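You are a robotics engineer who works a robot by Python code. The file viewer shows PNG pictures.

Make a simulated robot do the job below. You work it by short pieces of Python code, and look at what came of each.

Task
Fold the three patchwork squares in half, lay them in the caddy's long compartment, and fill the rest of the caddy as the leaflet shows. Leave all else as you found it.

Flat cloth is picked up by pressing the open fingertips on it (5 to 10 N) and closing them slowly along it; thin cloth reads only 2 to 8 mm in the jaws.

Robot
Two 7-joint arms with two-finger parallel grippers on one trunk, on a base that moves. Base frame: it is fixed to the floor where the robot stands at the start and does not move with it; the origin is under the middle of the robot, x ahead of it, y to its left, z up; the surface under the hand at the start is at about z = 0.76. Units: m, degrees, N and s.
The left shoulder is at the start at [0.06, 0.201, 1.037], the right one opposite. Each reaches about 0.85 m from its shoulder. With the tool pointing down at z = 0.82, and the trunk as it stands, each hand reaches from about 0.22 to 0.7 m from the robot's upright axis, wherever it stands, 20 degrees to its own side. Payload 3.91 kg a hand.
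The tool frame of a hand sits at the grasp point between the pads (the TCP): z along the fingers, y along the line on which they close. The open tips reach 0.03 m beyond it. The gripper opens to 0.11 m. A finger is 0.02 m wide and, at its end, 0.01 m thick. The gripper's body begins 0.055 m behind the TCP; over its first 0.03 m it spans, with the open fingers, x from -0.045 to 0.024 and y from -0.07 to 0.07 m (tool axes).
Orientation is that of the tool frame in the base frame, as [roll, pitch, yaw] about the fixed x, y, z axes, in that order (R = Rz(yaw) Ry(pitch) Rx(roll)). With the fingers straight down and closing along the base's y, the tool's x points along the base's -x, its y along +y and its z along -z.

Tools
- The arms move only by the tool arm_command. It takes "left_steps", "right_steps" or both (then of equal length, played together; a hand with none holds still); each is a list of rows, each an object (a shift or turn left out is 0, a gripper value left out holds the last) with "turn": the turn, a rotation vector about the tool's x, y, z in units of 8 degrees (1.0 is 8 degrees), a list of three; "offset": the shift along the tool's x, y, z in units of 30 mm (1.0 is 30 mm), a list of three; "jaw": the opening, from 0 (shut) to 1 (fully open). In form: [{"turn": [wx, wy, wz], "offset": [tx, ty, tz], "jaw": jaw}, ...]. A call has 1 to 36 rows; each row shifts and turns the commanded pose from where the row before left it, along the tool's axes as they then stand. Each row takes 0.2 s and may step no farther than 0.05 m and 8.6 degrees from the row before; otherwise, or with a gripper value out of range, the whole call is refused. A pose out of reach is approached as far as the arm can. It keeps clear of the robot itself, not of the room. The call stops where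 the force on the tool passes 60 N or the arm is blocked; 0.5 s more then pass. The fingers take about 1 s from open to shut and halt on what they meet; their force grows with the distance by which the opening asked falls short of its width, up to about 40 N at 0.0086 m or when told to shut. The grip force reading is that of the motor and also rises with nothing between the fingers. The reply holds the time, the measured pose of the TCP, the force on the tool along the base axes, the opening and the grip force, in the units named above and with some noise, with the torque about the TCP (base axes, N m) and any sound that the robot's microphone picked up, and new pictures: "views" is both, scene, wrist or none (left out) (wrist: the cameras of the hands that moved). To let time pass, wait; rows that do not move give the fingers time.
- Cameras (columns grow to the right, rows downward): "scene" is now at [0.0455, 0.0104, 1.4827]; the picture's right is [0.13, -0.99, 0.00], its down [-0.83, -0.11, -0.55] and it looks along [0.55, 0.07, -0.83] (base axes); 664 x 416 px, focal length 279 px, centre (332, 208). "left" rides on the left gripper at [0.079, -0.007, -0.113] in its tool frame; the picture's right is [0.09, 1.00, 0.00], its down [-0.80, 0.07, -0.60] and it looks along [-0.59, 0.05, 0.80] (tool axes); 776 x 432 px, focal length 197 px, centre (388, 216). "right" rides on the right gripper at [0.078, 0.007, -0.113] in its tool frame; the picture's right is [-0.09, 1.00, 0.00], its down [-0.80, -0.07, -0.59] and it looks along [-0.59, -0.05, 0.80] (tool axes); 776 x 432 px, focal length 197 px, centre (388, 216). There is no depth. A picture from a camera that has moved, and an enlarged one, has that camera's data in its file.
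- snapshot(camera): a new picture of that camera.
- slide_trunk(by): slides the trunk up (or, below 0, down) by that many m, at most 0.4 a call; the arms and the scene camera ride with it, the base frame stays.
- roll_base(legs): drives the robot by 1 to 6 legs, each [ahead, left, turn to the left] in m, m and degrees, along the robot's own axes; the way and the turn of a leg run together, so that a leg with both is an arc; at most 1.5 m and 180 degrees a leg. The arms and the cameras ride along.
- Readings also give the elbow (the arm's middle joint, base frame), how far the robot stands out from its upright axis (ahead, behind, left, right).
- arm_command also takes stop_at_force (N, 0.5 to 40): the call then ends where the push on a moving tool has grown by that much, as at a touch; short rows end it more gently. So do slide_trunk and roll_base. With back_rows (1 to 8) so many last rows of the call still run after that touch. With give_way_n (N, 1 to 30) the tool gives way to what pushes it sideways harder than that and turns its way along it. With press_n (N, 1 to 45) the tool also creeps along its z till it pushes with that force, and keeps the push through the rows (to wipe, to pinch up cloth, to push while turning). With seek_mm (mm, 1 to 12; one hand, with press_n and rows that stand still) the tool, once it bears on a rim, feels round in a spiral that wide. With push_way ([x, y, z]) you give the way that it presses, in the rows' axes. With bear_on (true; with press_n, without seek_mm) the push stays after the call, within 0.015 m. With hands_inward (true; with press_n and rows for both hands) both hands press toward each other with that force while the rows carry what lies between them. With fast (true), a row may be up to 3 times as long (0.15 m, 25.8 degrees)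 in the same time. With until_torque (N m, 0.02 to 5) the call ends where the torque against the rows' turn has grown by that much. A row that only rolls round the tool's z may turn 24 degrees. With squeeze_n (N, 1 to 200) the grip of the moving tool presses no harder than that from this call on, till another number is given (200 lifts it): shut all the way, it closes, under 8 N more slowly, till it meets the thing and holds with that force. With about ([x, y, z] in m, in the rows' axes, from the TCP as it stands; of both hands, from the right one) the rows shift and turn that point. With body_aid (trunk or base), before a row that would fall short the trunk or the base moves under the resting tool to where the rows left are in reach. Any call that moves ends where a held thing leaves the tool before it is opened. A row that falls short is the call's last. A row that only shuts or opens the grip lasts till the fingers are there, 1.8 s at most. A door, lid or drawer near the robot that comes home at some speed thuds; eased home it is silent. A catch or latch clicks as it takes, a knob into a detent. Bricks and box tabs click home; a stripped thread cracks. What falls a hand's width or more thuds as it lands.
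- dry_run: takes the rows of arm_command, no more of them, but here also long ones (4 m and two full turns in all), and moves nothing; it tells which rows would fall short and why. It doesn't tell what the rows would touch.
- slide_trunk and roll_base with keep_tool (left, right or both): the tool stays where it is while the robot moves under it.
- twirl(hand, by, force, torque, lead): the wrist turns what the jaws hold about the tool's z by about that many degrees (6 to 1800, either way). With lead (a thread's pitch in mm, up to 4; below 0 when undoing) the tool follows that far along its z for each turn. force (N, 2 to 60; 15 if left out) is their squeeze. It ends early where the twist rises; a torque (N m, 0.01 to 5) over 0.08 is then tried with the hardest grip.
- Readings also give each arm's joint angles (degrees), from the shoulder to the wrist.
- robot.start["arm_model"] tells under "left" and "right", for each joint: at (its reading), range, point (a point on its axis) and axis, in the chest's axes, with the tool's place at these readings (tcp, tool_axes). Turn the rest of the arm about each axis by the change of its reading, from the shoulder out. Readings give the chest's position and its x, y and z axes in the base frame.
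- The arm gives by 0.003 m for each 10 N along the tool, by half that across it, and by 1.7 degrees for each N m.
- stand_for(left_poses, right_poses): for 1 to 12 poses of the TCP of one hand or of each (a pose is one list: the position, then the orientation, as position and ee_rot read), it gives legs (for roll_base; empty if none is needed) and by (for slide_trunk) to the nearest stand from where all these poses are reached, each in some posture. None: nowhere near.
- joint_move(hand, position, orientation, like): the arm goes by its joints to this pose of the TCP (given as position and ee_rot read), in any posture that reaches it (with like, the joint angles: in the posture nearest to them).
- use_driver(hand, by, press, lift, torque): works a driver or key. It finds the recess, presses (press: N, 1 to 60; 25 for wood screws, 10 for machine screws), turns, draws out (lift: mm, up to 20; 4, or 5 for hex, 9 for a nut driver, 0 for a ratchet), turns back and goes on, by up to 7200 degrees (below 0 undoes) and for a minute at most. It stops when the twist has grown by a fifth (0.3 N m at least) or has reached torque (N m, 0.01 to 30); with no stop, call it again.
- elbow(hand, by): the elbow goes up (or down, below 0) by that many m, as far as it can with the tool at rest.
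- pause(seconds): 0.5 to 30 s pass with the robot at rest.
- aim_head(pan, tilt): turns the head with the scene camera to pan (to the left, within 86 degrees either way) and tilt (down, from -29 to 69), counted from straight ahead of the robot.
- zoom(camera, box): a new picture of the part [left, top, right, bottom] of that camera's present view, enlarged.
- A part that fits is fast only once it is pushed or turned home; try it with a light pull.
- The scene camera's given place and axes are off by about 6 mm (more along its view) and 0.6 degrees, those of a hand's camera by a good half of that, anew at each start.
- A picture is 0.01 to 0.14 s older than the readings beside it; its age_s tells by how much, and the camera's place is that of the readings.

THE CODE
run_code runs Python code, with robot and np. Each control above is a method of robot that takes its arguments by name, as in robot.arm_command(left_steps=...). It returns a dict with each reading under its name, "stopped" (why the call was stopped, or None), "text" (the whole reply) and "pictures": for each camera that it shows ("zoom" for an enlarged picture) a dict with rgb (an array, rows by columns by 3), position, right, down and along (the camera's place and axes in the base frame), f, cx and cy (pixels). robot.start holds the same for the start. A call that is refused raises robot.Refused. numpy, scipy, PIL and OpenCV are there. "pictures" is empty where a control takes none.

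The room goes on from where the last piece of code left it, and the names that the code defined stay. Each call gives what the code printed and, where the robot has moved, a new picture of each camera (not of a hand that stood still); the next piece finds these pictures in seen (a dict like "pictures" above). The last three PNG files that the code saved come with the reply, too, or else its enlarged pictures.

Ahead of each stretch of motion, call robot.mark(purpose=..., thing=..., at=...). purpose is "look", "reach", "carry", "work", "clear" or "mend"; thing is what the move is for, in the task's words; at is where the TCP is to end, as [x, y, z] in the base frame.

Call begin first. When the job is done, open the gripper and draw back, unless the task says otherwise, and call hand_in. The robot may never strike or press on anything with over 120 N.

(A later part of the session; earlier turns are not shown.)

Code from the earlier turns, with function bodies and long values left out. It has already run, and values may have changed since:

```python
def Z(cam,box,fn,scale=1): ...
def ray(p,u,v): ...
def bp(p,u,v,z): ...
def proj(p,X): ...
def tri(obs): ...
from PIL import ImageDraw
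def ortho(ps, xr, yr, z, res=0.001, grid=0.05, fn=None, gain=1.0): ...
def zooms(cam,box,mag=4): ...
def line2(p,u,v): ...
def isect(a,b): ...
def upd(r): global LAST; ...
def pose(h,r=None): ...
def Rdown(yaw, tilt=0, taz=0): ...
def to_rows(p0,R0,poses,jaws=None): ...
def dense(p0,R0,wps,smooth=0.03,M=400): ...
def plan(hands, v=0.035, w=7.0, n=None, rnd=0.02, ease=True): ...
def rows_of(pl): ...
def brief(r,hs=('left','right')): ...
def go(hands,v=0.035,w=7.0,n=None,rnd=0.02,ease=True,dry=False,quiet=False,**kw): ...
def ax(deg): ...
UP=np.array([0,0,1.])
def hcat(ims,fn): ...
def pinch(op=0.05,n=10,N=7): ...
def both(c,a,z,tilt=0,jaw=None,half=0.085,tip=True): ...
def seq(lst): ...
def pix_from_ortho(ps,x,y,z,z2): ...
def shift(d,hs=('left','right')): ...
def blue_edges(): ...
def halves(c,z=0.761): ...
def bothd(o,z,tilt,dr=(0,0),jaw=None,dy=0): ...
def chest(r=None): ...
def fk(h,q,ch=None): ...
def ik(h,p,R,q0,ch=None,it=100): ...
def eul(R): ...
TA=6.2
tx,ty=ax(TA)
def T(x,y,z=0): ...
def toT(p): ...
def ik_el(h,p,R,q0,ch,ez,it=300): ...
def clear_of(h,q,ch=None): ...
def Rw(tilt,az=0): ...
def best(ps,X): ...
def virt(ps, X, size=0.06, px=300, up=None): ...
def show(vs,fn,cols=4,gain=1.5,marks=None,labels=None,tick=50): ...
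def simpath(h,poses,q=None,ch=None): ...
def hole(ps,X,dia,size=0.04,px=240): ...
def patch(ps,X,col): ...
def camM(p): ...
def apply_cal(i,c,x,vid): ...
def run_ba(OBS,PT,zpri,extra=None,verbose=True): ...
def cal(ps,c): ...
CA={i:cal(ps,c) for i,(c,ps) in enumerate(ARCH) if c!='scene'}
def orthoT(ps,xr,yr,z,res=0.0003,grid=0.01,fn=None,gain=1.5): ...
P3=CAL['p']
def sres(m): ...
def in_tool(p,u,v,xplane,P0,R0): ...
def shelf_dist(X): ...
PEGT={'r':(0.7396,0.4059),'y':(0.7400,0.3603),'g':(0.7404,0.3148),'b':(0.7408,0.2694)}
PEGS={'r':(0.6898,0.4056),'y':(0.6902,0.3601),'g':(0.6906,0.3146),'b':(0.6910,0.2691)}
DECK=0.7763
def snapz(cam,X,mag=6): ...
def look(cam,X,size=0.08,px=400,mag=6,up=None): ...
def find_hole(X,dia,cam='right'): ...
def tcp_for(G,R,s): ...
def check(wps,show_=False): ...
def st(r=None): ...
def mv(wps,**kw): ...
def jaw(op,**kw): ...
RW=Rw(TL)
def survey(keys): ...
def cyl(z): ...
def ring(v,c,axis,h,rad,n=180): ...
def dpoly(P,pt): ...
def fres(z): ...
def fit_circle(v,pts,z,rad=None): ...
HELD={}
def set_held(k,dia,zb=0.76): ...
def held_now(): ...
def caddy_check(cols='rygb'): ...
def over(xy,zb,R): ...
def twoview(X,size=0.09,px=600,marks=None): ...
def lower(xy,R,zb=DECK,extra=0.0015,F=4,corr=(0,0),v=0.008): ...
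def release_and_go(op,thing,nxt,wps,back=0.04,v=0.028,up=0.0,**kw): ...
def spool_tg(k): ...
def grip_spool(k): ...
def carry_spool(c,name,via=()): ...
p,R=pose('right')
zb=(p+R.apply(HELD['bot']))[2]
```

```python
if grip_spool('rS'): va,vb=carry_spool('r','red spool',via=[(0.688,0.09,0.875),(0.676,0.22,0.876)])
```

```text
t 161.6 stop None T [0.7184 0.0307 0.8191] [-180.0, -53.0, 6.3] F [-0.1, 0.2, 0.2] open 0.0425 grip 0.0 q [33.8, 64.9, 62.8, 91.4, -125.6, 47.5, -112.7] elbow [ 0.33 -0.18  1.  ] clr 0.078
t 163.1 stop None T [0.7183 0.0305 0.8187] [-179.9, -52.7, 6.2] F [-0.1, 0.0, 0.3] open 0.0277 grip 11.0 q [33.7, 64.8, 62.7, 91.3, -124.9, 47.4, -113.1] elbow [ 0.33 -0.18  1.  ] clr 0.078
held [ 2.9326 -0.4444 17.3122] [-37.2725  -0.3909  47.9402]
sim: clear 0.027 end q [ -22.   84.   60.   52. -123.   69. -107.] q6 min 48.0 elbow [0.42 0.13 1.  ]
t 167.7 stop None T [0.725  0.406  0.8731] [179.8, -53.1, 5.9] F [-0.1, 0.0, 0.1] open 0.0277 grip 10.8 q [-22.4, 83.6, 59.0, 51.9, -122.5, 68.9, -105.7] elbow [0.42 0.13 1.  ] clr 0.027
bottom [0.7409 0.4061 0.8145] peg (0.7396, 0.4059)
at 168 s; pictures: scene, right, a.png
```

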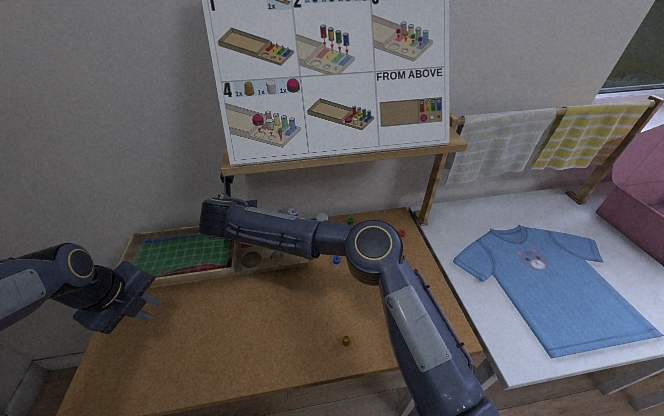

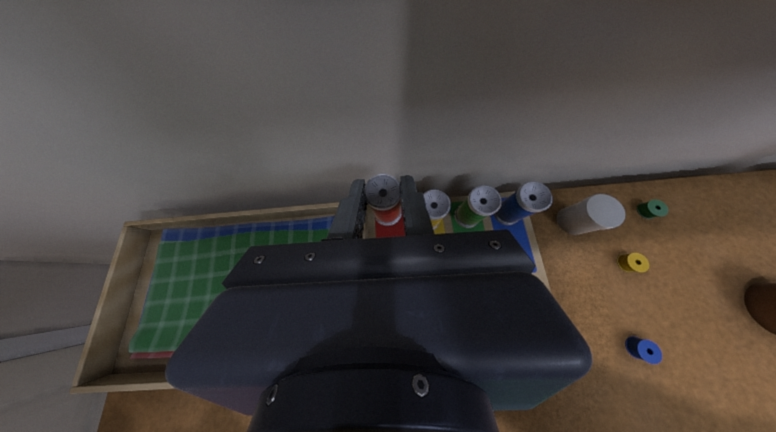

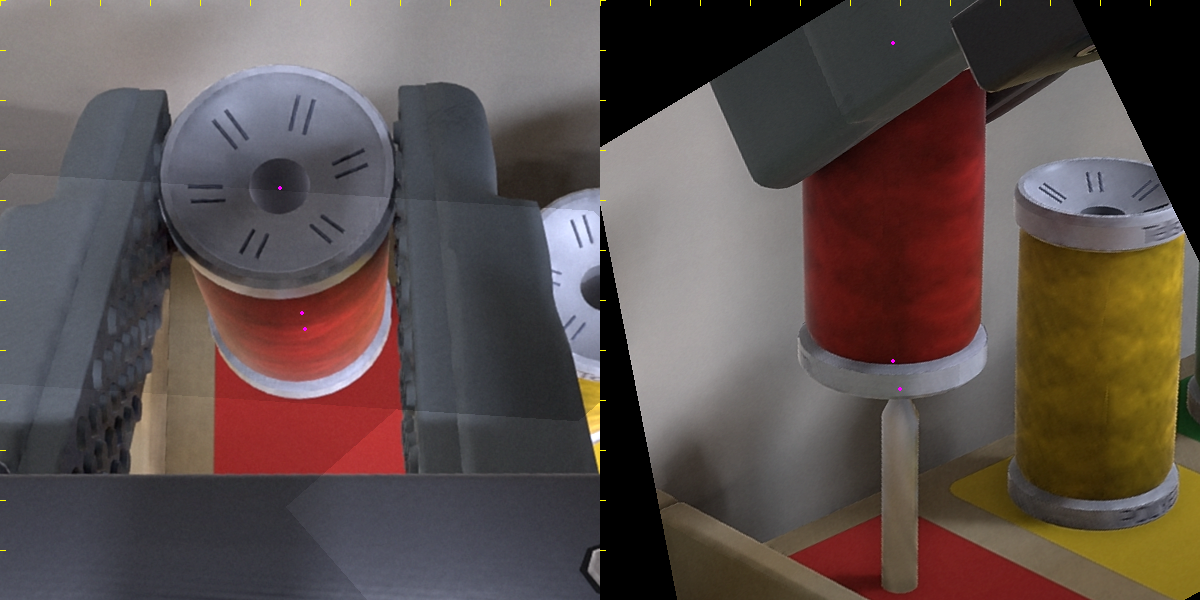

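```python
r=lower(PEGT['r'],RW)
p,R=pose('right');zb=(p+R.apply(HELD['bot']))[2]
va,vb=twoview(T(*PEGT['r'],0.80))
RB=Rw(35)
def bob_tg(k,R=RB,az=0):
    ux,uy=ax(TA+az)
    corner=np.array([P3[k][0],P3[k][1],0.7610])-0.002*ux-0.0005*uy
    return corner-R.apply([-0.01,0,0.03])
if zb<DECK+0.0015:
    tg=bob_tg('bB');pre=tg+UP*0.026-0.006*tx
    r=release_and_go(0.0335,'red spool','blue bobbin',[(T(0.60,0.23,0.848),Rw(40),0.034),(pre,RB)],v=0.032)
    survey(['bB','yB','gB']);caddy_check()
    va,_=look('right',T(0.715,0.337,0.80),0.2,700,up=tx,mag=4);show([va],'b.png')
```

```text
t 169.8 stop None T [0.7236 0.4051 0.8347] [179.8, -53.2, 6.4] F [0.3, 0.1, 3.2] open 0.0277 grip 10.7 q [-20.6, 86.3, 57.4, 54.2, -125.5, 67.0, -102.0] elbow [0.42 0.12 0.98] clr 0.063
bottom now [0.7396 0.4054 0.7761]
opened 0.0337 [0.0, -0.3, 0.3]
sim: clear 0.052 end q [  21.   63.   68.  108. -108.   73. -100.] q6 min 69.0 elbow [ 0.36 -0.13  1.03]
t 173.7 stop None T [0.5767 0.1636 0.8173] [-179.8, -34.9, 6.4] F [0.1, 0.3, 0.1] open 0.0337 grip 0.1 q [21.9, 63.8, 68.8, 108.6, -108.5, 73.8, -100.8] elbow [ 0.36 -0.13  1.02] clr 0.093
bB (array([0.5925, 0.1645, 0.7717]), array([-0.6, -0.1,  0. ]))
yB (array([0.6754, 0.1422, 0.7718]), array([-0.2,  0.1,  0. ]))
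gB (array([0.7338, 0.0972, 0.7719]), array([-0.2,  0.1,  0. ]))
at 174 s; pictures: scene, right, a.png, b.png
```

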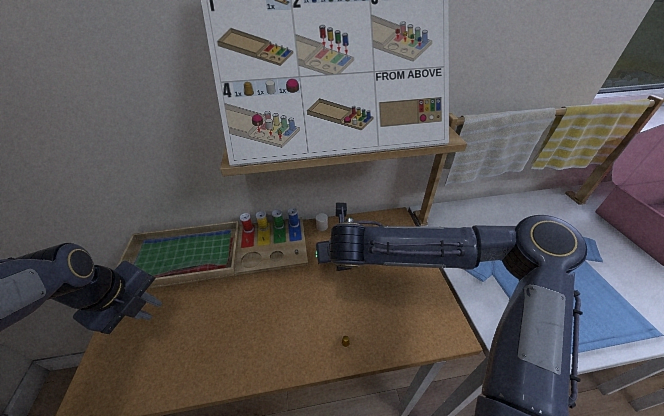

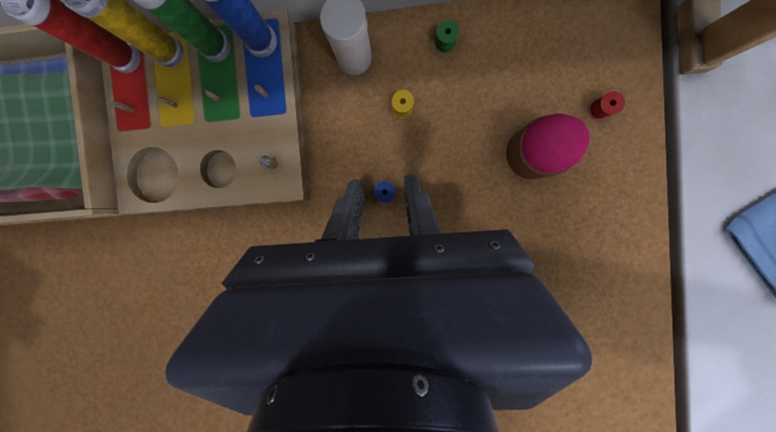

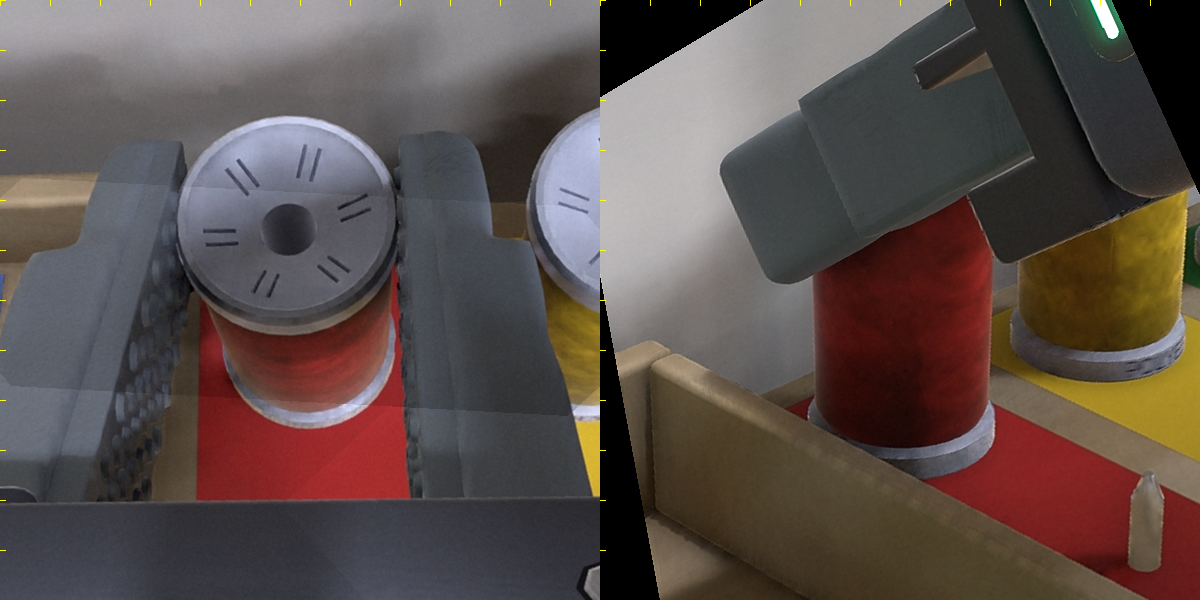

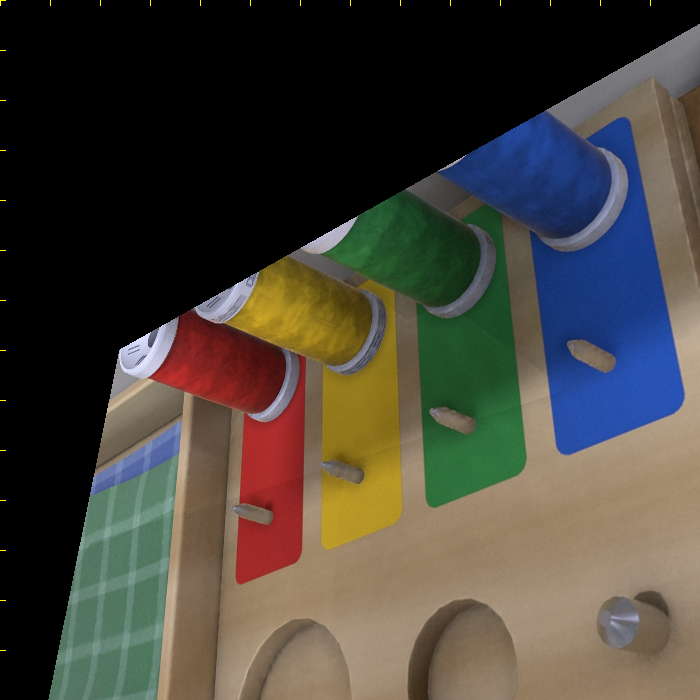

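```python
ZR10=cal(zooms('right',[100,20,420,200],6),'right')
im=orthoT(ZR10,(0.59,0.72),(0.23,0.45),DECK,res=0.0002);D=ImageDraw.Draw(im)
for c,(x,y) in PEGS.items():
    u,w=(0.45-y)/0.0002,(0.72-x)/0.0002;D.ellipse([u-12.5,w-12.5,u+12.5,w+12.5],outline=(255,0,255))
for (x,y),rr in [((0.6256,0.3913),0.0273),((0.6262,0.3235),0.0185),((0.6265,0.269),0.0052)]:
    u,w=(0.45-y)/0.0002,(0.72-x)/0.0002;rr/=0.0002;D.ellipse([u-rr,w-rr,u+rr,w+rr],outline=(255,0,255))
im.save('b.png')
def grip_bob(k,R=RB,az=0):
    h=find_hole(P3[k],0.0062)
    if h is None or np.linalg.norm(h-P3[k])>0.003: print('CHECK before',h);return False
    P3[k]=h;tg=bob_tg(k,R,az);p,_=pose('right');m=tg.copy();m[2]=tg[2]+0.012
    r=mv([(m,R),(tg,R)],v=0.01,rnd=0.003,stop_at_force=3)
    h=find_hole(P3[k],0.0062)
    if h is None or np.linalg.norm(h-P3[k])>0.002 or pose('right')[0][2]>tg[2]+0.002: print('CHECK',h);return False
    r=jaw(0,squeeze_n=10)
    if not 0.017<r['right_opening']<0.022: print('CHECK opening');return False
    set_held(k,0.0062);return True
def carry_bob(c,name,via=()):
    p,R=pose('right');hov=over(PEGS[c],0.7945,RB)
    robot.mark(purpose='carry',thing=name,at=list(over(PEGS[c],DECK,RB)))
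    wp=[(p+UP*0.03,R)]+[(T(*x),RB) for x in via]+[(hov-0.012*tx-0.018*ty+UP*0.007,RB),(hov,RB)];check(wp)
    mv(wp,v=0.024,rnd=0.012)
    p,R=pose('right');print('bottom',toT(p+R.apply(HELD['bot'])),'peg',PEGS[c])
    return twoview(T(*PEGS[c],0.797),size=0.05,marks=[T(*PEGS[c],0.7914),p+R.apply(HELD['bot']),p+R.apply(HELD['hole'])])
if grip_bob('bB'): va,vb=carry_bob('b','blue bobbin',via=[(0.64,0.205,0.836)])
```

```text
t 175.2 stop None T [0.5821 0.1646 0.7908] [-179.8, -34.8, 5.9] F [0.0, 0.0, 0.1] open 0.0337 grip 0.0 q [21.7, 66.7, 66.1, 108.1, -112.2, 72.8, -99.0] elbow [ 0.37 -0.13  1.01] clr 0.107
t 176.9 stop None T [0.5822 0.1642 0.791 ] [180.0, -35.0, 5.9] F [-0.3, -0.1, 1.6] open 0.0194 grip 11.1 q [21.6, 66.6, 65.9, 108.1, -112.3, 72.7, -98.9] elbow [ 0.37 -0.13  1.01] clr 0.107
held [-2.657  -0.2306 21.671 ] [-9.3817 -0.2306 31.2749]
sim: clear 0.025 end q [  -0.   76.   64.   75. -108.   74. -112.] q6 min 74.0 elbow [ 0.42 -0.01  1.  ]
t 179.2 stop None T [0.6802 0.2697 0.8248] [179.8, -35.2, 6.5] F [-0.1, -0.2, -0.1] open 0.0194 grip 11.1 q [0.2, 75.6, 64.4, 75.6, -108.4, 74.1, -111.4] elbow [ 0.42 -0.01  1.  ] clr 0.028
bottom [0.6906 0.2699 0.7938] peg (0.691, 0.2691)
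at 179 s; pictures: scene, right, b.png, a.png
```

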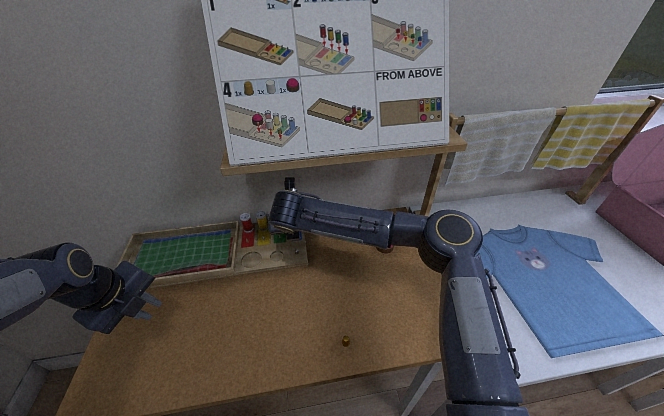

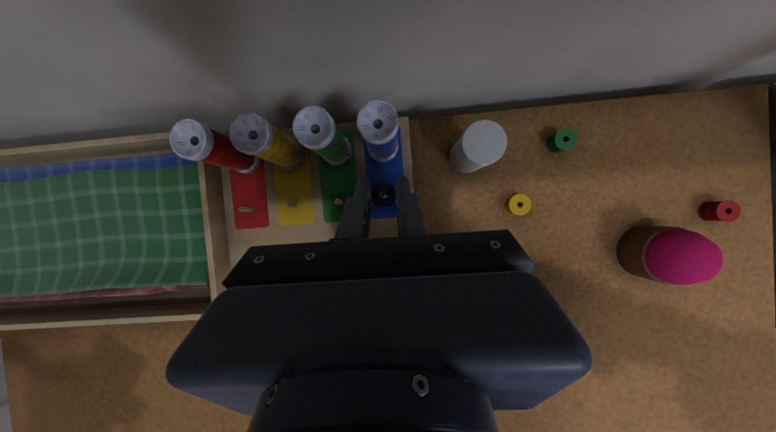

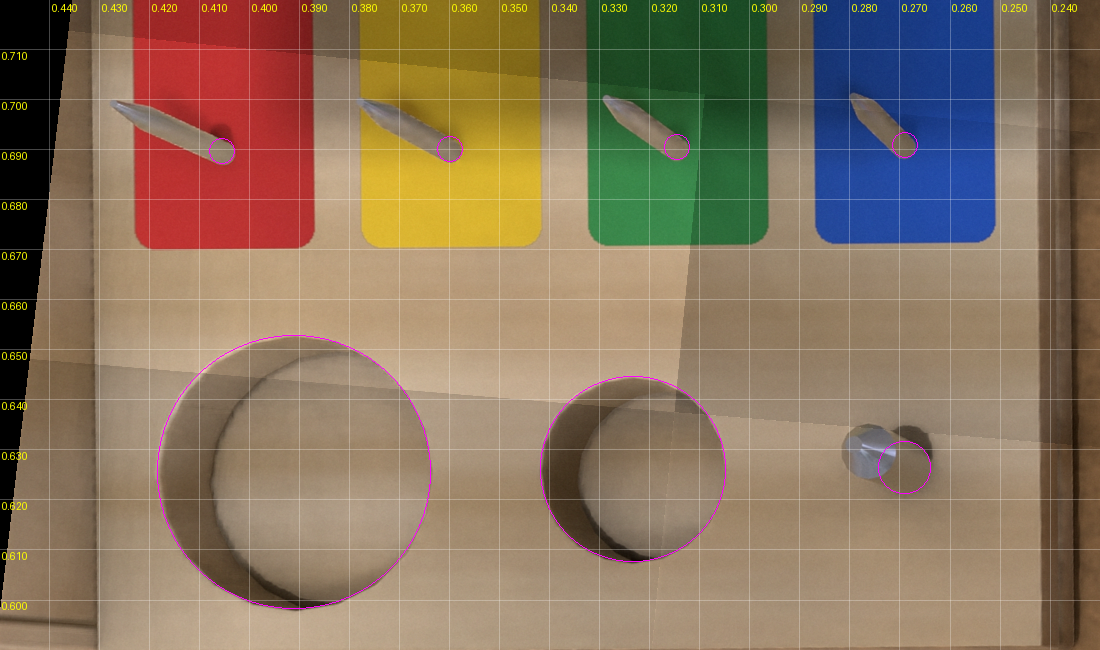

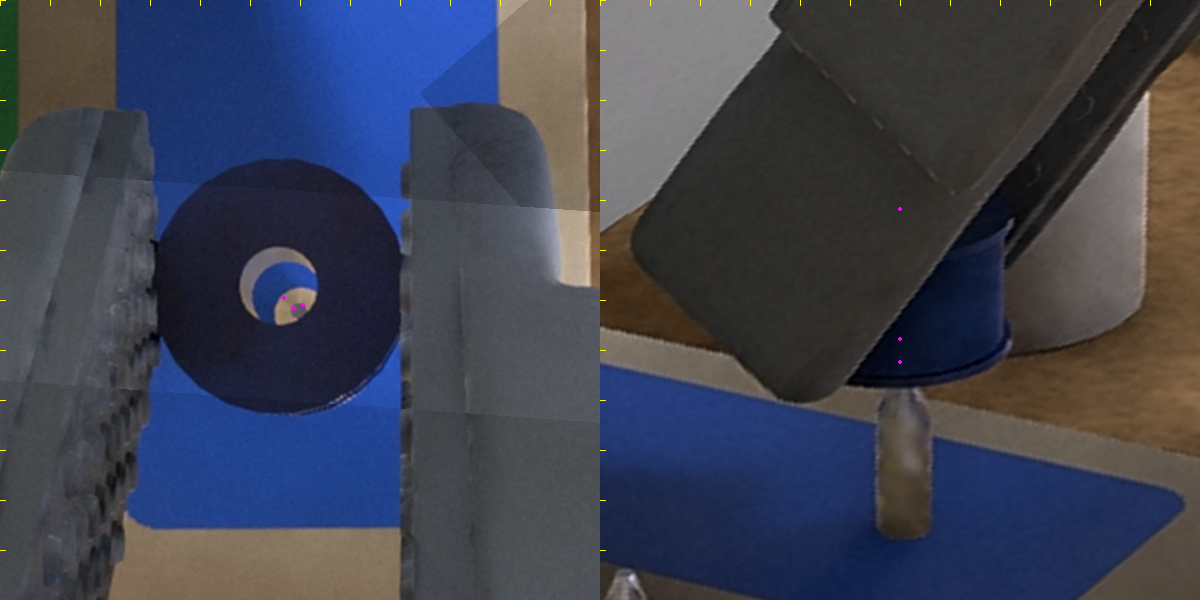

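```python
def lower_by(v,top_uv,tip_uv,c,F=4):
    # line up the bore (top centre seen at top_uv) with the peg tip (tip_uv)
    p,R=pose('right');zt=(p+R.apply(HELD['hole']))[2]
    h=bp(v,*top_uv,zt);t=bp(v,*tip_uv,0.7914);d=toT(t-h);print('shift mm',d[:2]*1000,'tip',toT(t))
    b=p+R.apply(HELD['bot']);e=p+np.array([t[0]-h[0],t[1]-h[1],DECK-0.0012-b[2]]);m=e.copy();m[2]=p[2]-0.001
    poses=[(m,R)]+[(m+(e-m)*s,R) for s in (0.15,0.4,0.7,0.9,1)]
    r=upd(robot.arm_command(right_steps=to_rows(p,R,poses),stop_at_force=F));st(r)
    p,R=pose('right');b=p+R.apply(HELD['bot']);print('bottom now',toT(b));return b[2]
zb=lower_by(va,(279,286),(299,311),'b')
va,vb=twoview(T(*PEGS['b'],0.785),size=0.05)
```

```text
shift mm [-0.9625 -0.8535] tip [0.6905 0.2695 0.7914]
t 180.7 stop None T [0.6787 0.2691 0.807 ] [179.9, -35.3, 6.5] F [0.2, -0.2, 1.2] open 0.0194 grip 10.9 q [0.8, 76.6, 62.8, 76.7, -109.6, 72.5, -109.7] elbow [ 0.42 -0.01  0.99] clr 0.046
bottom now [0.6891 0.2693 0.7761]
at 181 s; pictures: scene, right, a.png
```

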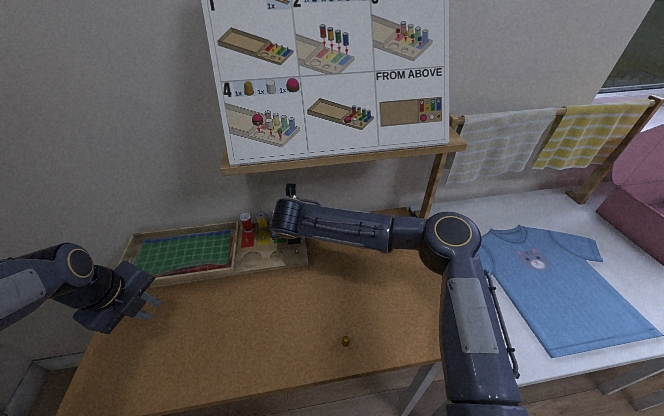

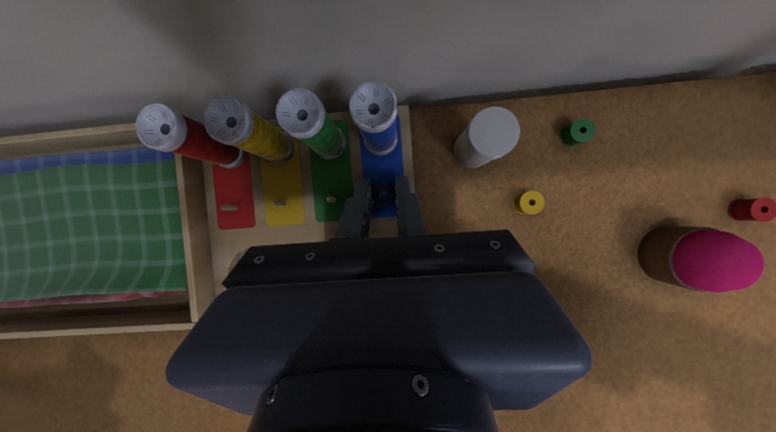

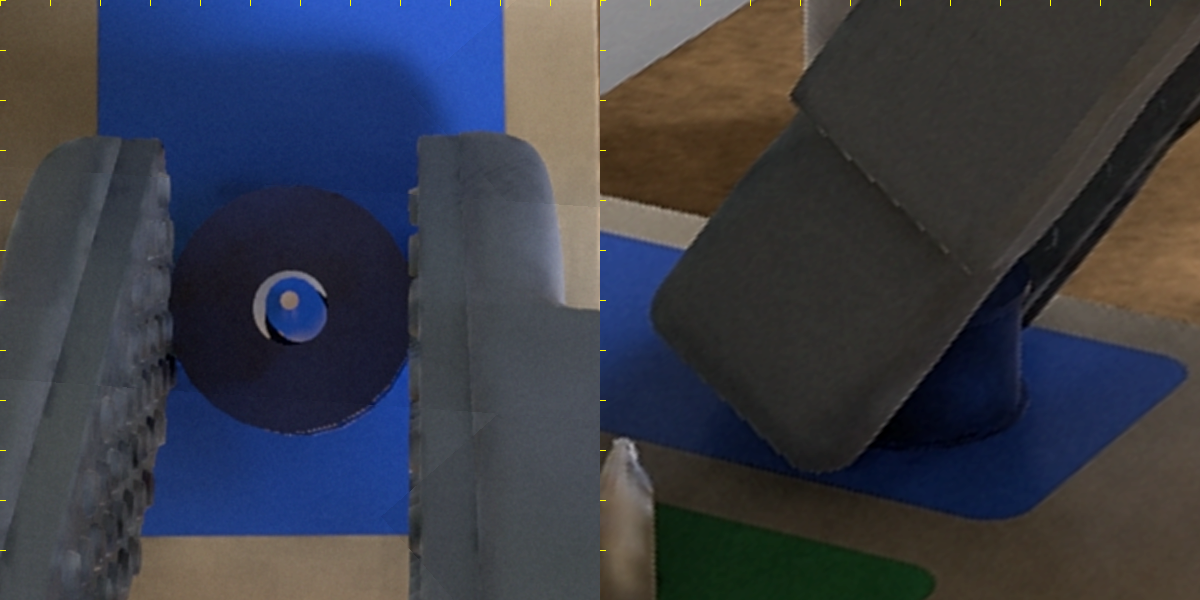

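```python
tg=bob_tg('gB');pre=tg+UP*0.024-0.008*tx
r=release_and_go(0.026,'blue bobbin','green bobbin',[(T(0.662,0.2,0.829),RB,0.034),(T(0.685,0.115,0.822),RB),(pre,RB)],back=0.028,v=0.028)
survey(['gB','yB'])
def carry_bob(c,name,via=(),lift=0.028):
    p,R=pose('right');hov=over(PEGS[c],0.7945,RB)-0.0006*tx
    robot.mark(purpose='carry',thing=name,at=list(over(PEGS[c],DECK,RB)))
    wp=[(p+UP*lift,R)]+[(T(*x),RB) for x in via]+[(hov-0.008*tx-0.02*ty+UP*0.005,RB),(hov,RB)];check(wp)
    mv(wp,v=0.026,rnd=0.012)
    p,R=pose('right');print('bottom',toT(p+R.apply(HELD['bot'])),'peg',PEGS[c])
    return twoview(T(*PEGS[c],0.797),size=0.05,marks=[T(*PEGS[c],0.7914),p+R.apply(HELD['hole'])])
if grip_bob('gB'): va,vb=carry_bob('g','green bobbin',via=[(0.672,0.125,0.828),(0.664,0.2,0.831)])
```

```text
opened 0.0256 [-0.1, 0.0, 0.1]
sim: clear 0.029 end q [  21.   70.   67.   79. -104.   65. -128.] q6 min 65.0 elbow [ 0.38 -0.13  0.99]
t 183.7 stop None T [0.7145 0.0962 0.815 ] [-179.6, -34.7, 6.2] F [0.1, 0.2, 0.3] open 0.0335 grip 0.0 q [21.9, 69.9, 67.5, 79.0, -104.2, 65.0, -128.4] elbow [ 0.38 -0.13  0.99] clr 0.034
gB (array([0.7333, 0.097 , 0.7719]), array([-0.6, -0.2,  0. ]))
yB None
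t 185.4 stop None T [0.7226 0.0964 0.7911] [179.7, -35.1, 6.0] F [0.3, 0.0, 0.4] open 0.0335 grip 0.0 q [21.2, 72.0, 64.8, 77.7, -106.6, 62.8, -127.0] elbow [ 0.38 -0.12  0.98] clr 0.057
t 186.9 stop None T [0.7228 0.0969 0.7918] [179.7, -34.9, 6.1] F [0.6, 0.0, 2.2] open 0.0187 grip 10.7 q [21.0, 71.9, 64.7, 77.4, -106.3, 62.9, -127.2] elbow [ 0.38 -0.12  0.98] clr 0.056
held [-2.6562 -0.0005 22.441 ] [-9.4507 -0.0515 32.1806]
sim: clear 0.024 end q [  -7.   78.   63.   69. -108.   75. -111.] q6 min 64.0 elbow [0.43 0.03 1.  ]
t 190.7 stop None T [0.6791 0.3142 0.8266] [-179.8, -35.1, 6.2] F [-0.2, -0.3, 0.1] open 0.0187 grip 10.5 q [-6.2, 78.6, 64.3, 69.9, -108.8, 75.4, -110.5] elbow [0.43 0.03 1.  ] clr 0.026
bottom [0.6899 0.3144 0.7948] peg (0.6906, 0.3146)
at 191 s; pictures: scene, right, a.png
```

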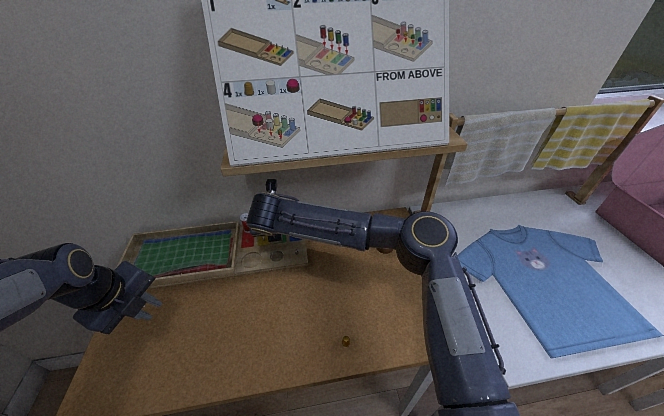

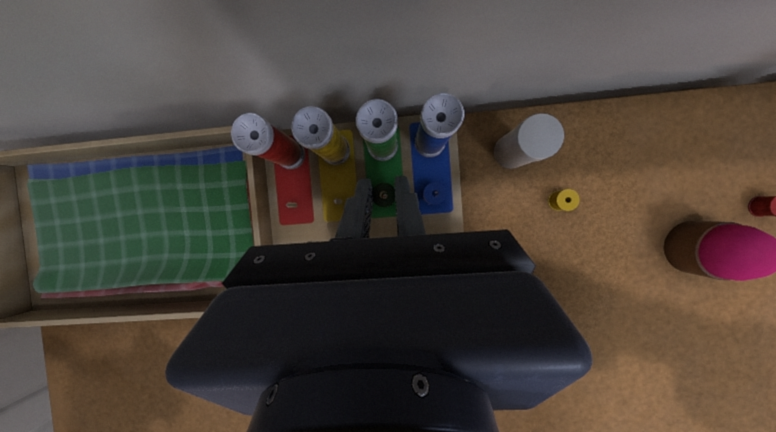

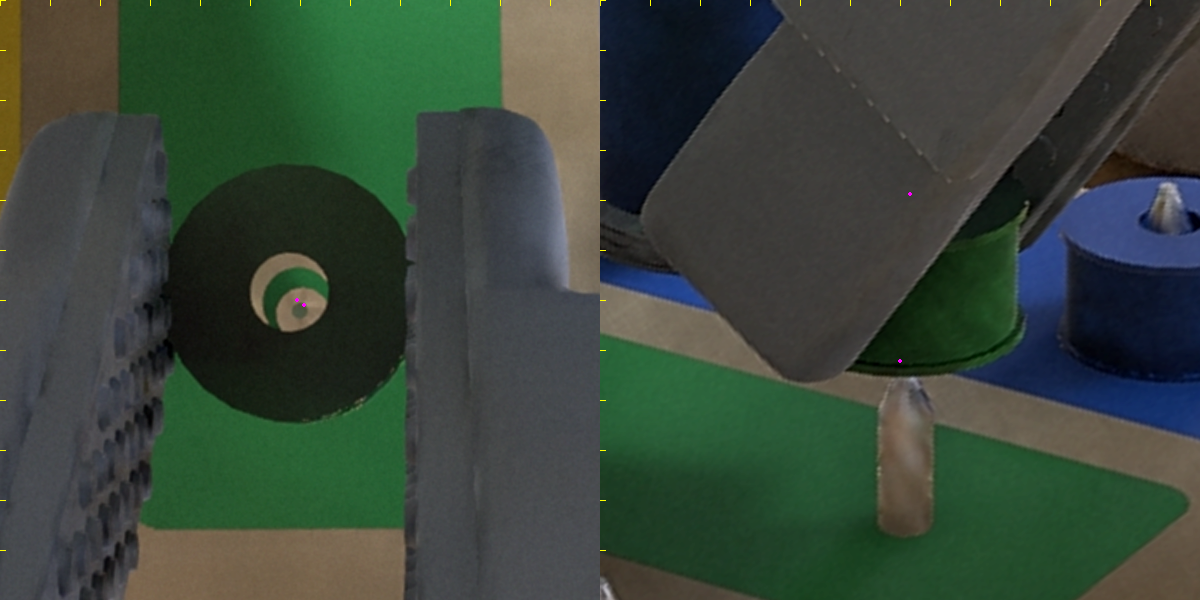

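```python
zb=lower_by(va,(289,292),(300,311),'g')
vs_=twoview(T(*PEGS['g'],0.785),size=0.05);show(list(vs_),'b.png',cols=2,gain=1.6)
if zb<DECK+0.0015:
    tg=bob_tg('yB');pre=tg+UP*0.024-0.006*tx
    r=release_and_go(0.025,'green bobbin','yellow bobbin',[(T(0.658,0.21,0.830),RB,0.034),(pre,RB)],back=0.028,v=0.028)
    survey(['yB'])
    if grip_bob('yB'): va,vb=carry_bob('y','yellow bobbin',via=[(0.662,0.2,0.831)])
```

```text
shift mm [-0.3661  0.0785] tip [0.6901 0.3149 0.7914]
t 192.1 stop None T [0.6785 0.314  0.8077] [-179.8, -35.2, 6.2] F [0.1, -0.7, 2.8] open 0.0187 grip 10.6 q [-5.6, 79.8, 62.7, 70.8, -109.9, 73.8, -108.9] elbow [0.43 0.03 0.99] clr 0.045
bottom now [0.6893 0.3141 0.776 ]
opened 0.0247 [0.5, -0.1, 0.2]
sim: clear 0.029 end q [  20.   68.   67.   92. -107.   69. -115.] q6 min 69.0 elbow [ 0.38 -0.12  1.01]
t 195.6 stop None T [0.658  0.1415 0.8153] [-179.9, -35.1, 5.8] F [-0.1, -0.1, 0.1] open 0.0337 grip 0.1 q [20.5, 67.6, 66.9, 92.0, -107.7, 69.1, -114.0] elbow [ 0.38 -0.12  1.01] clr 0.044
yB (array([0.6749, 0.142 , 0.7718]), array([-0.7, -0.1,  0. ]))
t 197.2 stop None T [0.664  0.1425 0.7908] [-180.0, -35.0, 6.4] F [-0.1, 0.1, 0.3] open 0.0337 grip 0.0 q [20.7, 70.2, 65.1, 91.2, -110.1, 67.2, -113.8] elbow [ 0.38 -0.12  0.99] clr 0.065
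t 198.8 stop None T [0.6635 0.1425 0.7914] [179.9, -35.2, 6.5] F [0.0, 0.9, 2.2] open 0.0196 grip 10.7 q [20.6, 70.0, 65.0, 91.4, -110.2, 67.1, -113.6] elbow [ 0.38 -0.12  0.99] clr 0.065
held [-2.3551 -0.1845 22.3581] [-9.1411 -0.2013 31.9778]
sim: clear 0.025 end q [ -14.   82.   63.   61. -108.   76. -111.] q6 min 68.0 elbow [0.43 0.08 0.99]
t 202.2 stop None T [0.68   0.359  0.8256] [179.8, -34.9, 6.2] F [0.0, 0.0, 0.6] open 0.0196 grip 10.3 q [-13.7, 81.5, 62.9, 61.6, -107.9, 76.0, -110.9] elbow [0.43 0.08 1.  ] clr 0.026
bottom [0.6908 0.359  0.7941] peg (0.6902, 0.3601)
at 202 s; pictures: scene, right, b.png, a.png
```

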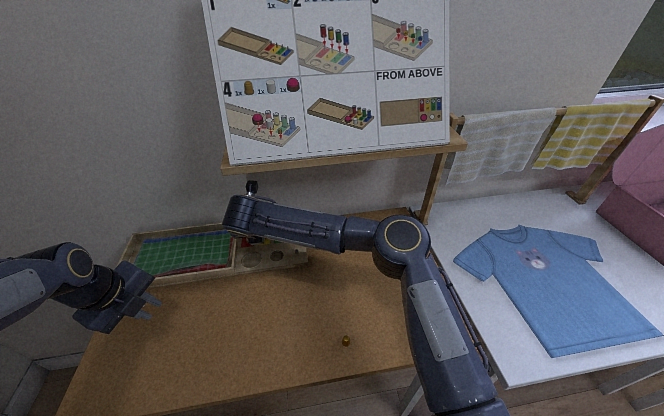

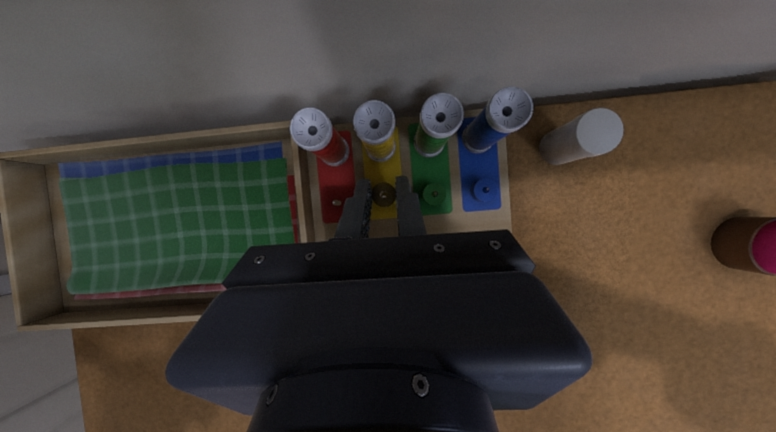

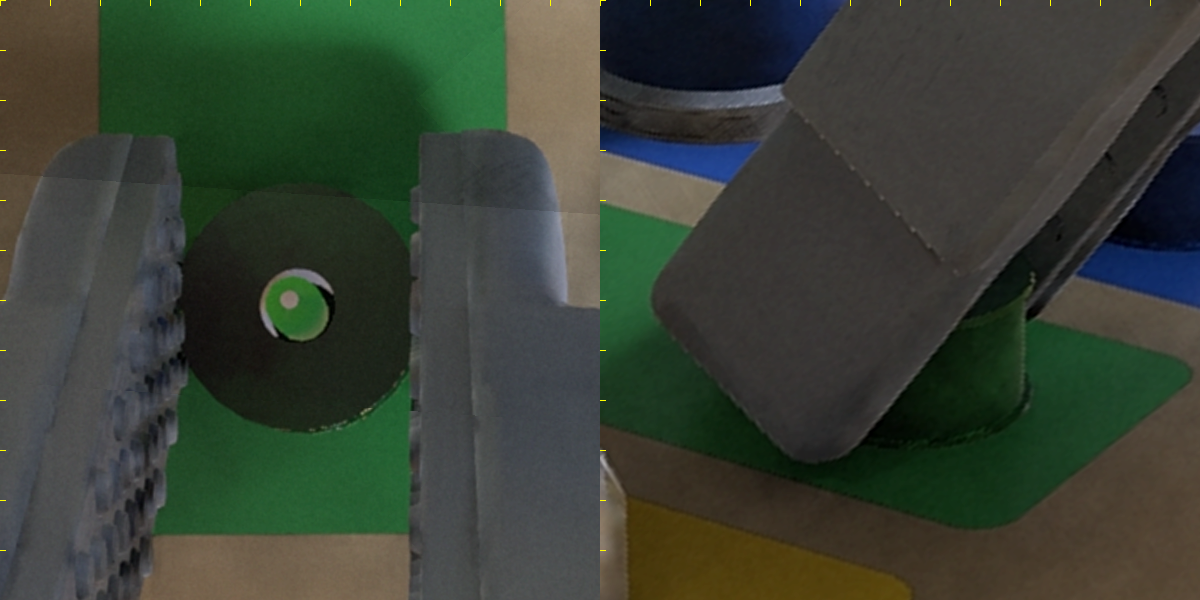

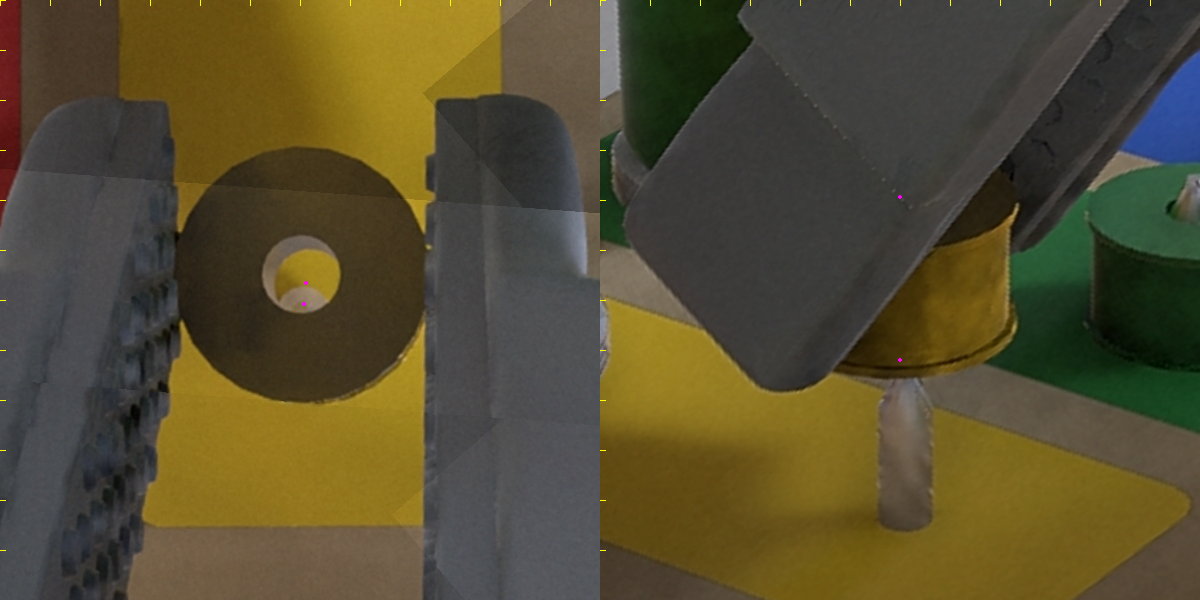

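```python
zb=lower_by(va,(301,274),(300,311),'y')
vs_=twoview(T(*PEGS['y'],0.785),size=0.05);show(list(vs_),'b.png',cols=2,gain=1.6)
if zb<DECK+0.0015:
    tg=bob_tg('rB');pre=tg+UP*0.026-0.002*tx
    r=release_and_go(0.025,'yellow bobbin','red bobbin',[(T(0.662,0.25,0.831),RB,0.032),(T(0.662,0.0,0.831),RB),(pre,RB)],back=0.028,v=0.034)
    survey(['rB'])
    va,_=look('right',T(0.65,-0.03,0.775),0.1,600,up=tx);show([va],'a.png')
```

```text
shift mm [-2.0123  0.9684] tip [0.6896 0.3604 0.7914]
t 203.6 stop None T [0.6774 0.3604 0.8075] [179.8, -34.9, 6.2] F [1.3, 0.4, 2.2] open 0.0196 grip 10.9 q [-13.3, 82.5, 61.4, 62.8, -108.7, 74.6, -108.9] elbow [0.43 0.08 0.99] clr 0.044
bottom now [0.6882 0.3604 0.776 ]
opened 0.0247 [0.8, 0.2, 0.9]
sim: clear 0.028 end q [  47.   60.   73.   95.  -99.   58. -137.] q6 min 58.0 elbow [ 0.27 -0.22  1.01]
t 208.4 stop None T [ 0.6427 -0.0422  0.8166] [-179.6, -34.9, 5.9] F [0.0, -0.2, 0.3] open 0.0317 grip 0.1 q [47.1, 60.6, 73.8, 95.1, -99.3, 59.1, -136.6] elbow [ 0.27 -0.23  1.  ] clr 0.049
rB (array([ 0.6559, -0.0422,  0.7719]), array([-0.4, -0.3,  0. ]))
at 208 s; pictures: scene, right, b.png, a.png
```

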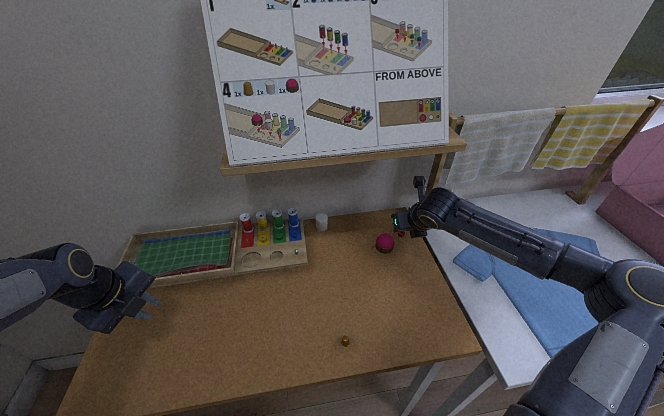

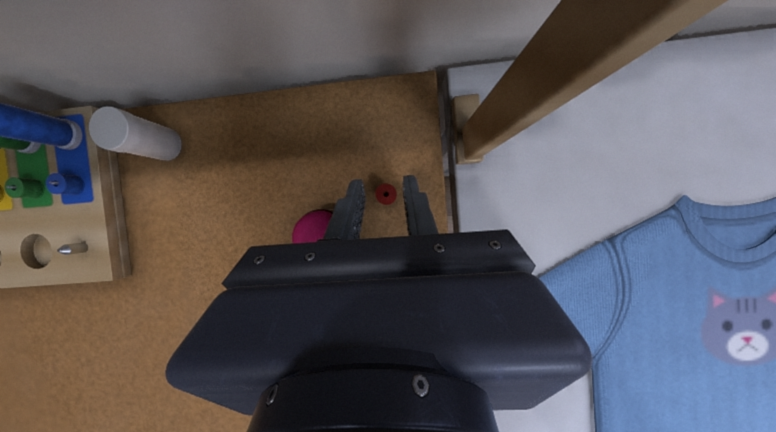

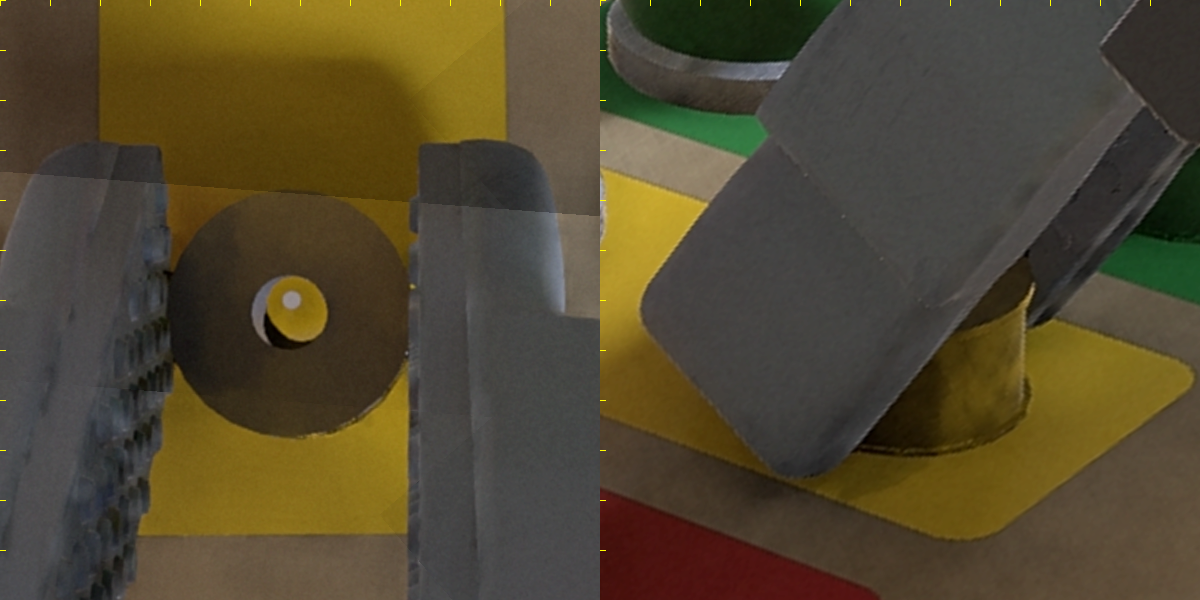

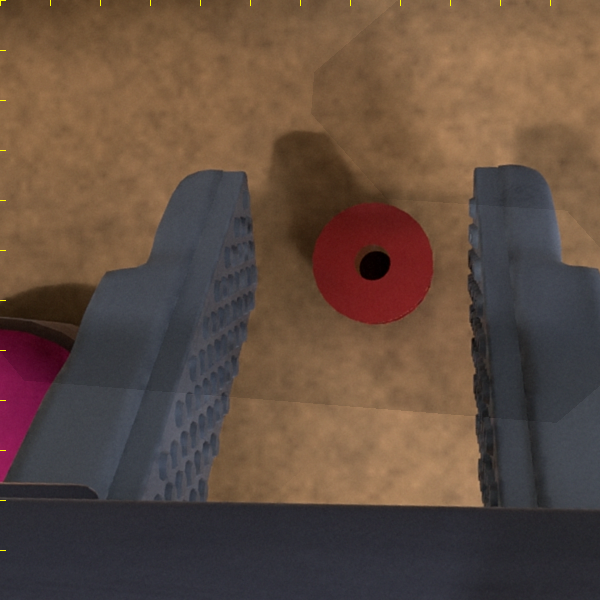

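```python
if grip_bob('rB'): va,vb=carry_bob('r','red bobbin',via=[(0.663,-0.01,0.832),(0.665,0.25,0.832)],lift=0.032)
```

```text
t 210.0 stop None T [ 0.6449 -0.0424  0.7912] [179.7, -35.2, 6.2] F [-0.1, -0.2, 0.6] open 0.0317 grip 0.1 q [47.3, 63.1, 71.7, 95.5, -103.4, 57.6, -134.8] elbow [ 0.28 -0.23  0.99] clr 0.072
t 211.3 stop None T [ 0.6457 -0.0428  0.7916] [179.8, -35.0, 6.3] F [-0.1, 0.1, 0.6] open 0.0196 grip 11.0 q [47.1, 63.1, 71.7, 95.2, -102.9, 57.7, -135.2] elbow [ 0.28 -0.23  0.99] clr 0.070
held [-2.3225  0.0142 22.41  ] [-9.1543 -0.0198 32.1667]
sim: clear 0.025 end q [ -21.   86.   63.   51. -108.   76. -113.] q6 min 59.0 elbow [0.42 0.13 0.99]
t 216.0 stop None T [0.6776 0.406  0.8257] [179.7, -34.9, 6.2] F [0.1, 0.3, 0.2] open 0.0196 grip 9.9 q [-21.3, 85.1, 62.5, 52.3, -107.8, 76.2, -111.9] elbow [0.42 0.13 0.99] clr 0.030
bottom [0.6885 0.4058 0.7941] peg (0.6898, 0.4056)
at 216 s; pictures: scene, right, a.png
```

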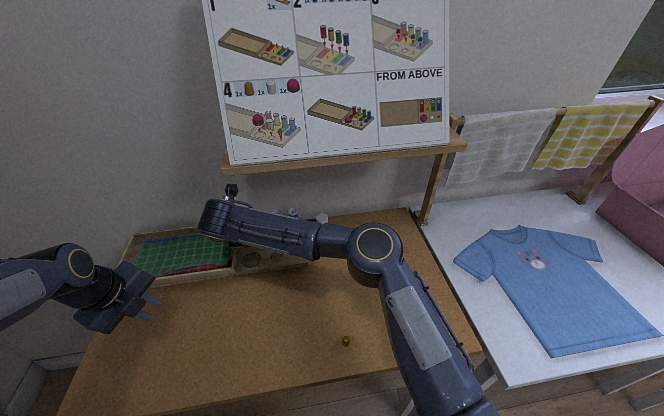

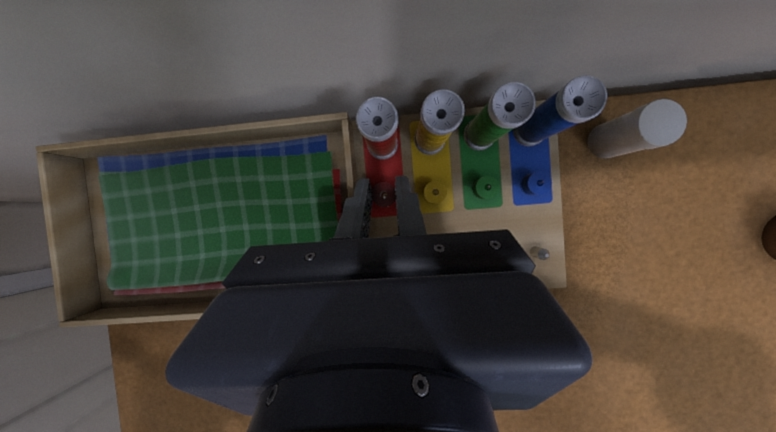

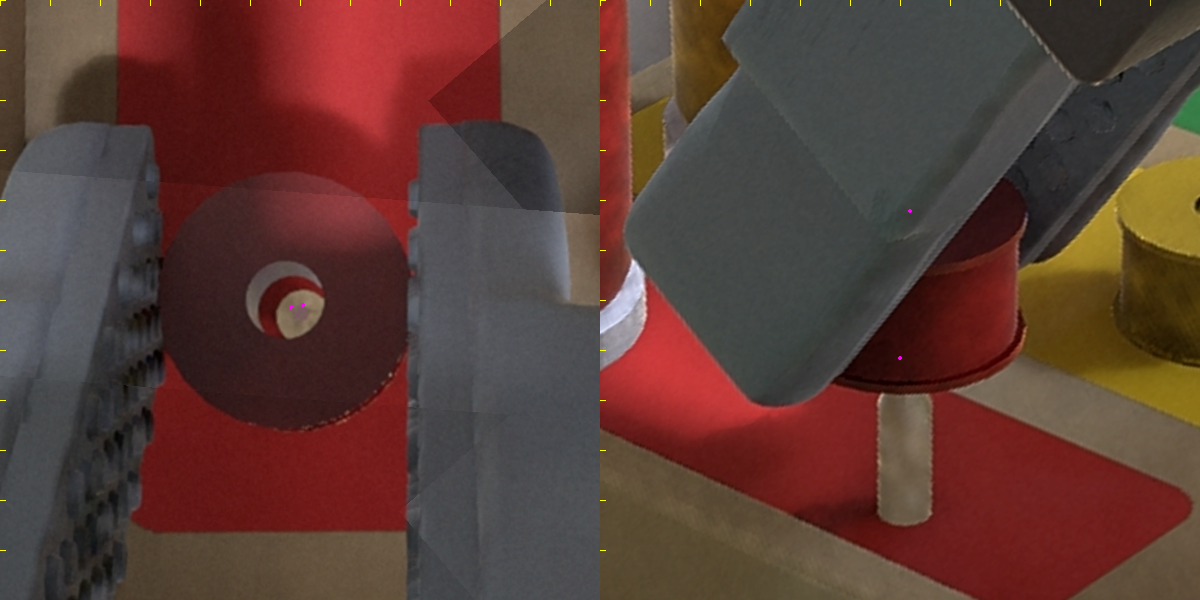

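```python
zb=lower_by(va,(285,300),(300,311),'r')
vs_=twoview(T(*PEGS['r'],0.785),size=0.05)
Xt=np.array([0.355,0.221,0.771])
vsn,_=look('scene',Xt,0.06,400)
VV=[virt(CA[1],Xt,0.04,400),virt(CA[3],Xt,0.04,400),virt(CA[5],Xt,0.04,400),virt(CA[16],Xt,0.04,400),virt(CA[18],Xt,0.04,400),virt(CA[2],Xt,0.04,400),vsn]
show(VV,'b.png',cols=4)
p,R=pose('right')
for tl,az in [(25,0),(25,-20),(25,20),(28,0)]:
    Rt=Rw(tl,az);tg=np.array([0.355,0.221,0.7625])-Rt.apply([-0.008,0,0.03])
    wp=[(p-R.apply([0,0,0.03]),R),(T(0.5,0.25,0.84),Rt),(tg+UP*0.03,Rt),(tg,Rt)];print(tl,az);check(wp);go({'right':wp},dry=True)
```

```text
shift mm [ 0.2545 -0.4285] tip [0.6893 0.4059 0.7914]
t 217.4 stop None T [0.6773 0.4063 0.8075] [179.7, -35.1, 6.3] F [1.1, -0.2, 3.0] open 0.0196 grip 10.0 q [-20.7, 86.3, 61.1, 53.3, -108.5, 74.6, -110.3] elbow [0.42 0.12 0.98] clr 0.047
bottom now [0.6884 0.4062 0.7759]
25 0
sim: clear 0.032 end q [ 17.  62.  75. 138. -96.  86. -70.] q6 min 76.0 elbow [ 0.37 -0.11  1.04]
every row is in reach
25 -20
sim: clear 0.033 end q [ 10.  64.  72. 134. -92.  94. -50.] q6 min 76.0 elbow [ 0.39 -0.08  1.04]
every row is in reach
25 20
sim: clear 0.032 end q [ 26.  61.  79. 141. -98.  77. -95.] q6 min 76.0 elbow [ 0.35 -0.15  1.03]
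every row is in reach
28 0
sim: clear 0.033 end q [ 16.  62.  74. 140. -99.  87. -67.] q6 min 76.0 elbow [ 0.37 -0.11  1.05]
every row is in reach
at 217 s; pictures: scene, right, a.png, b.png
```

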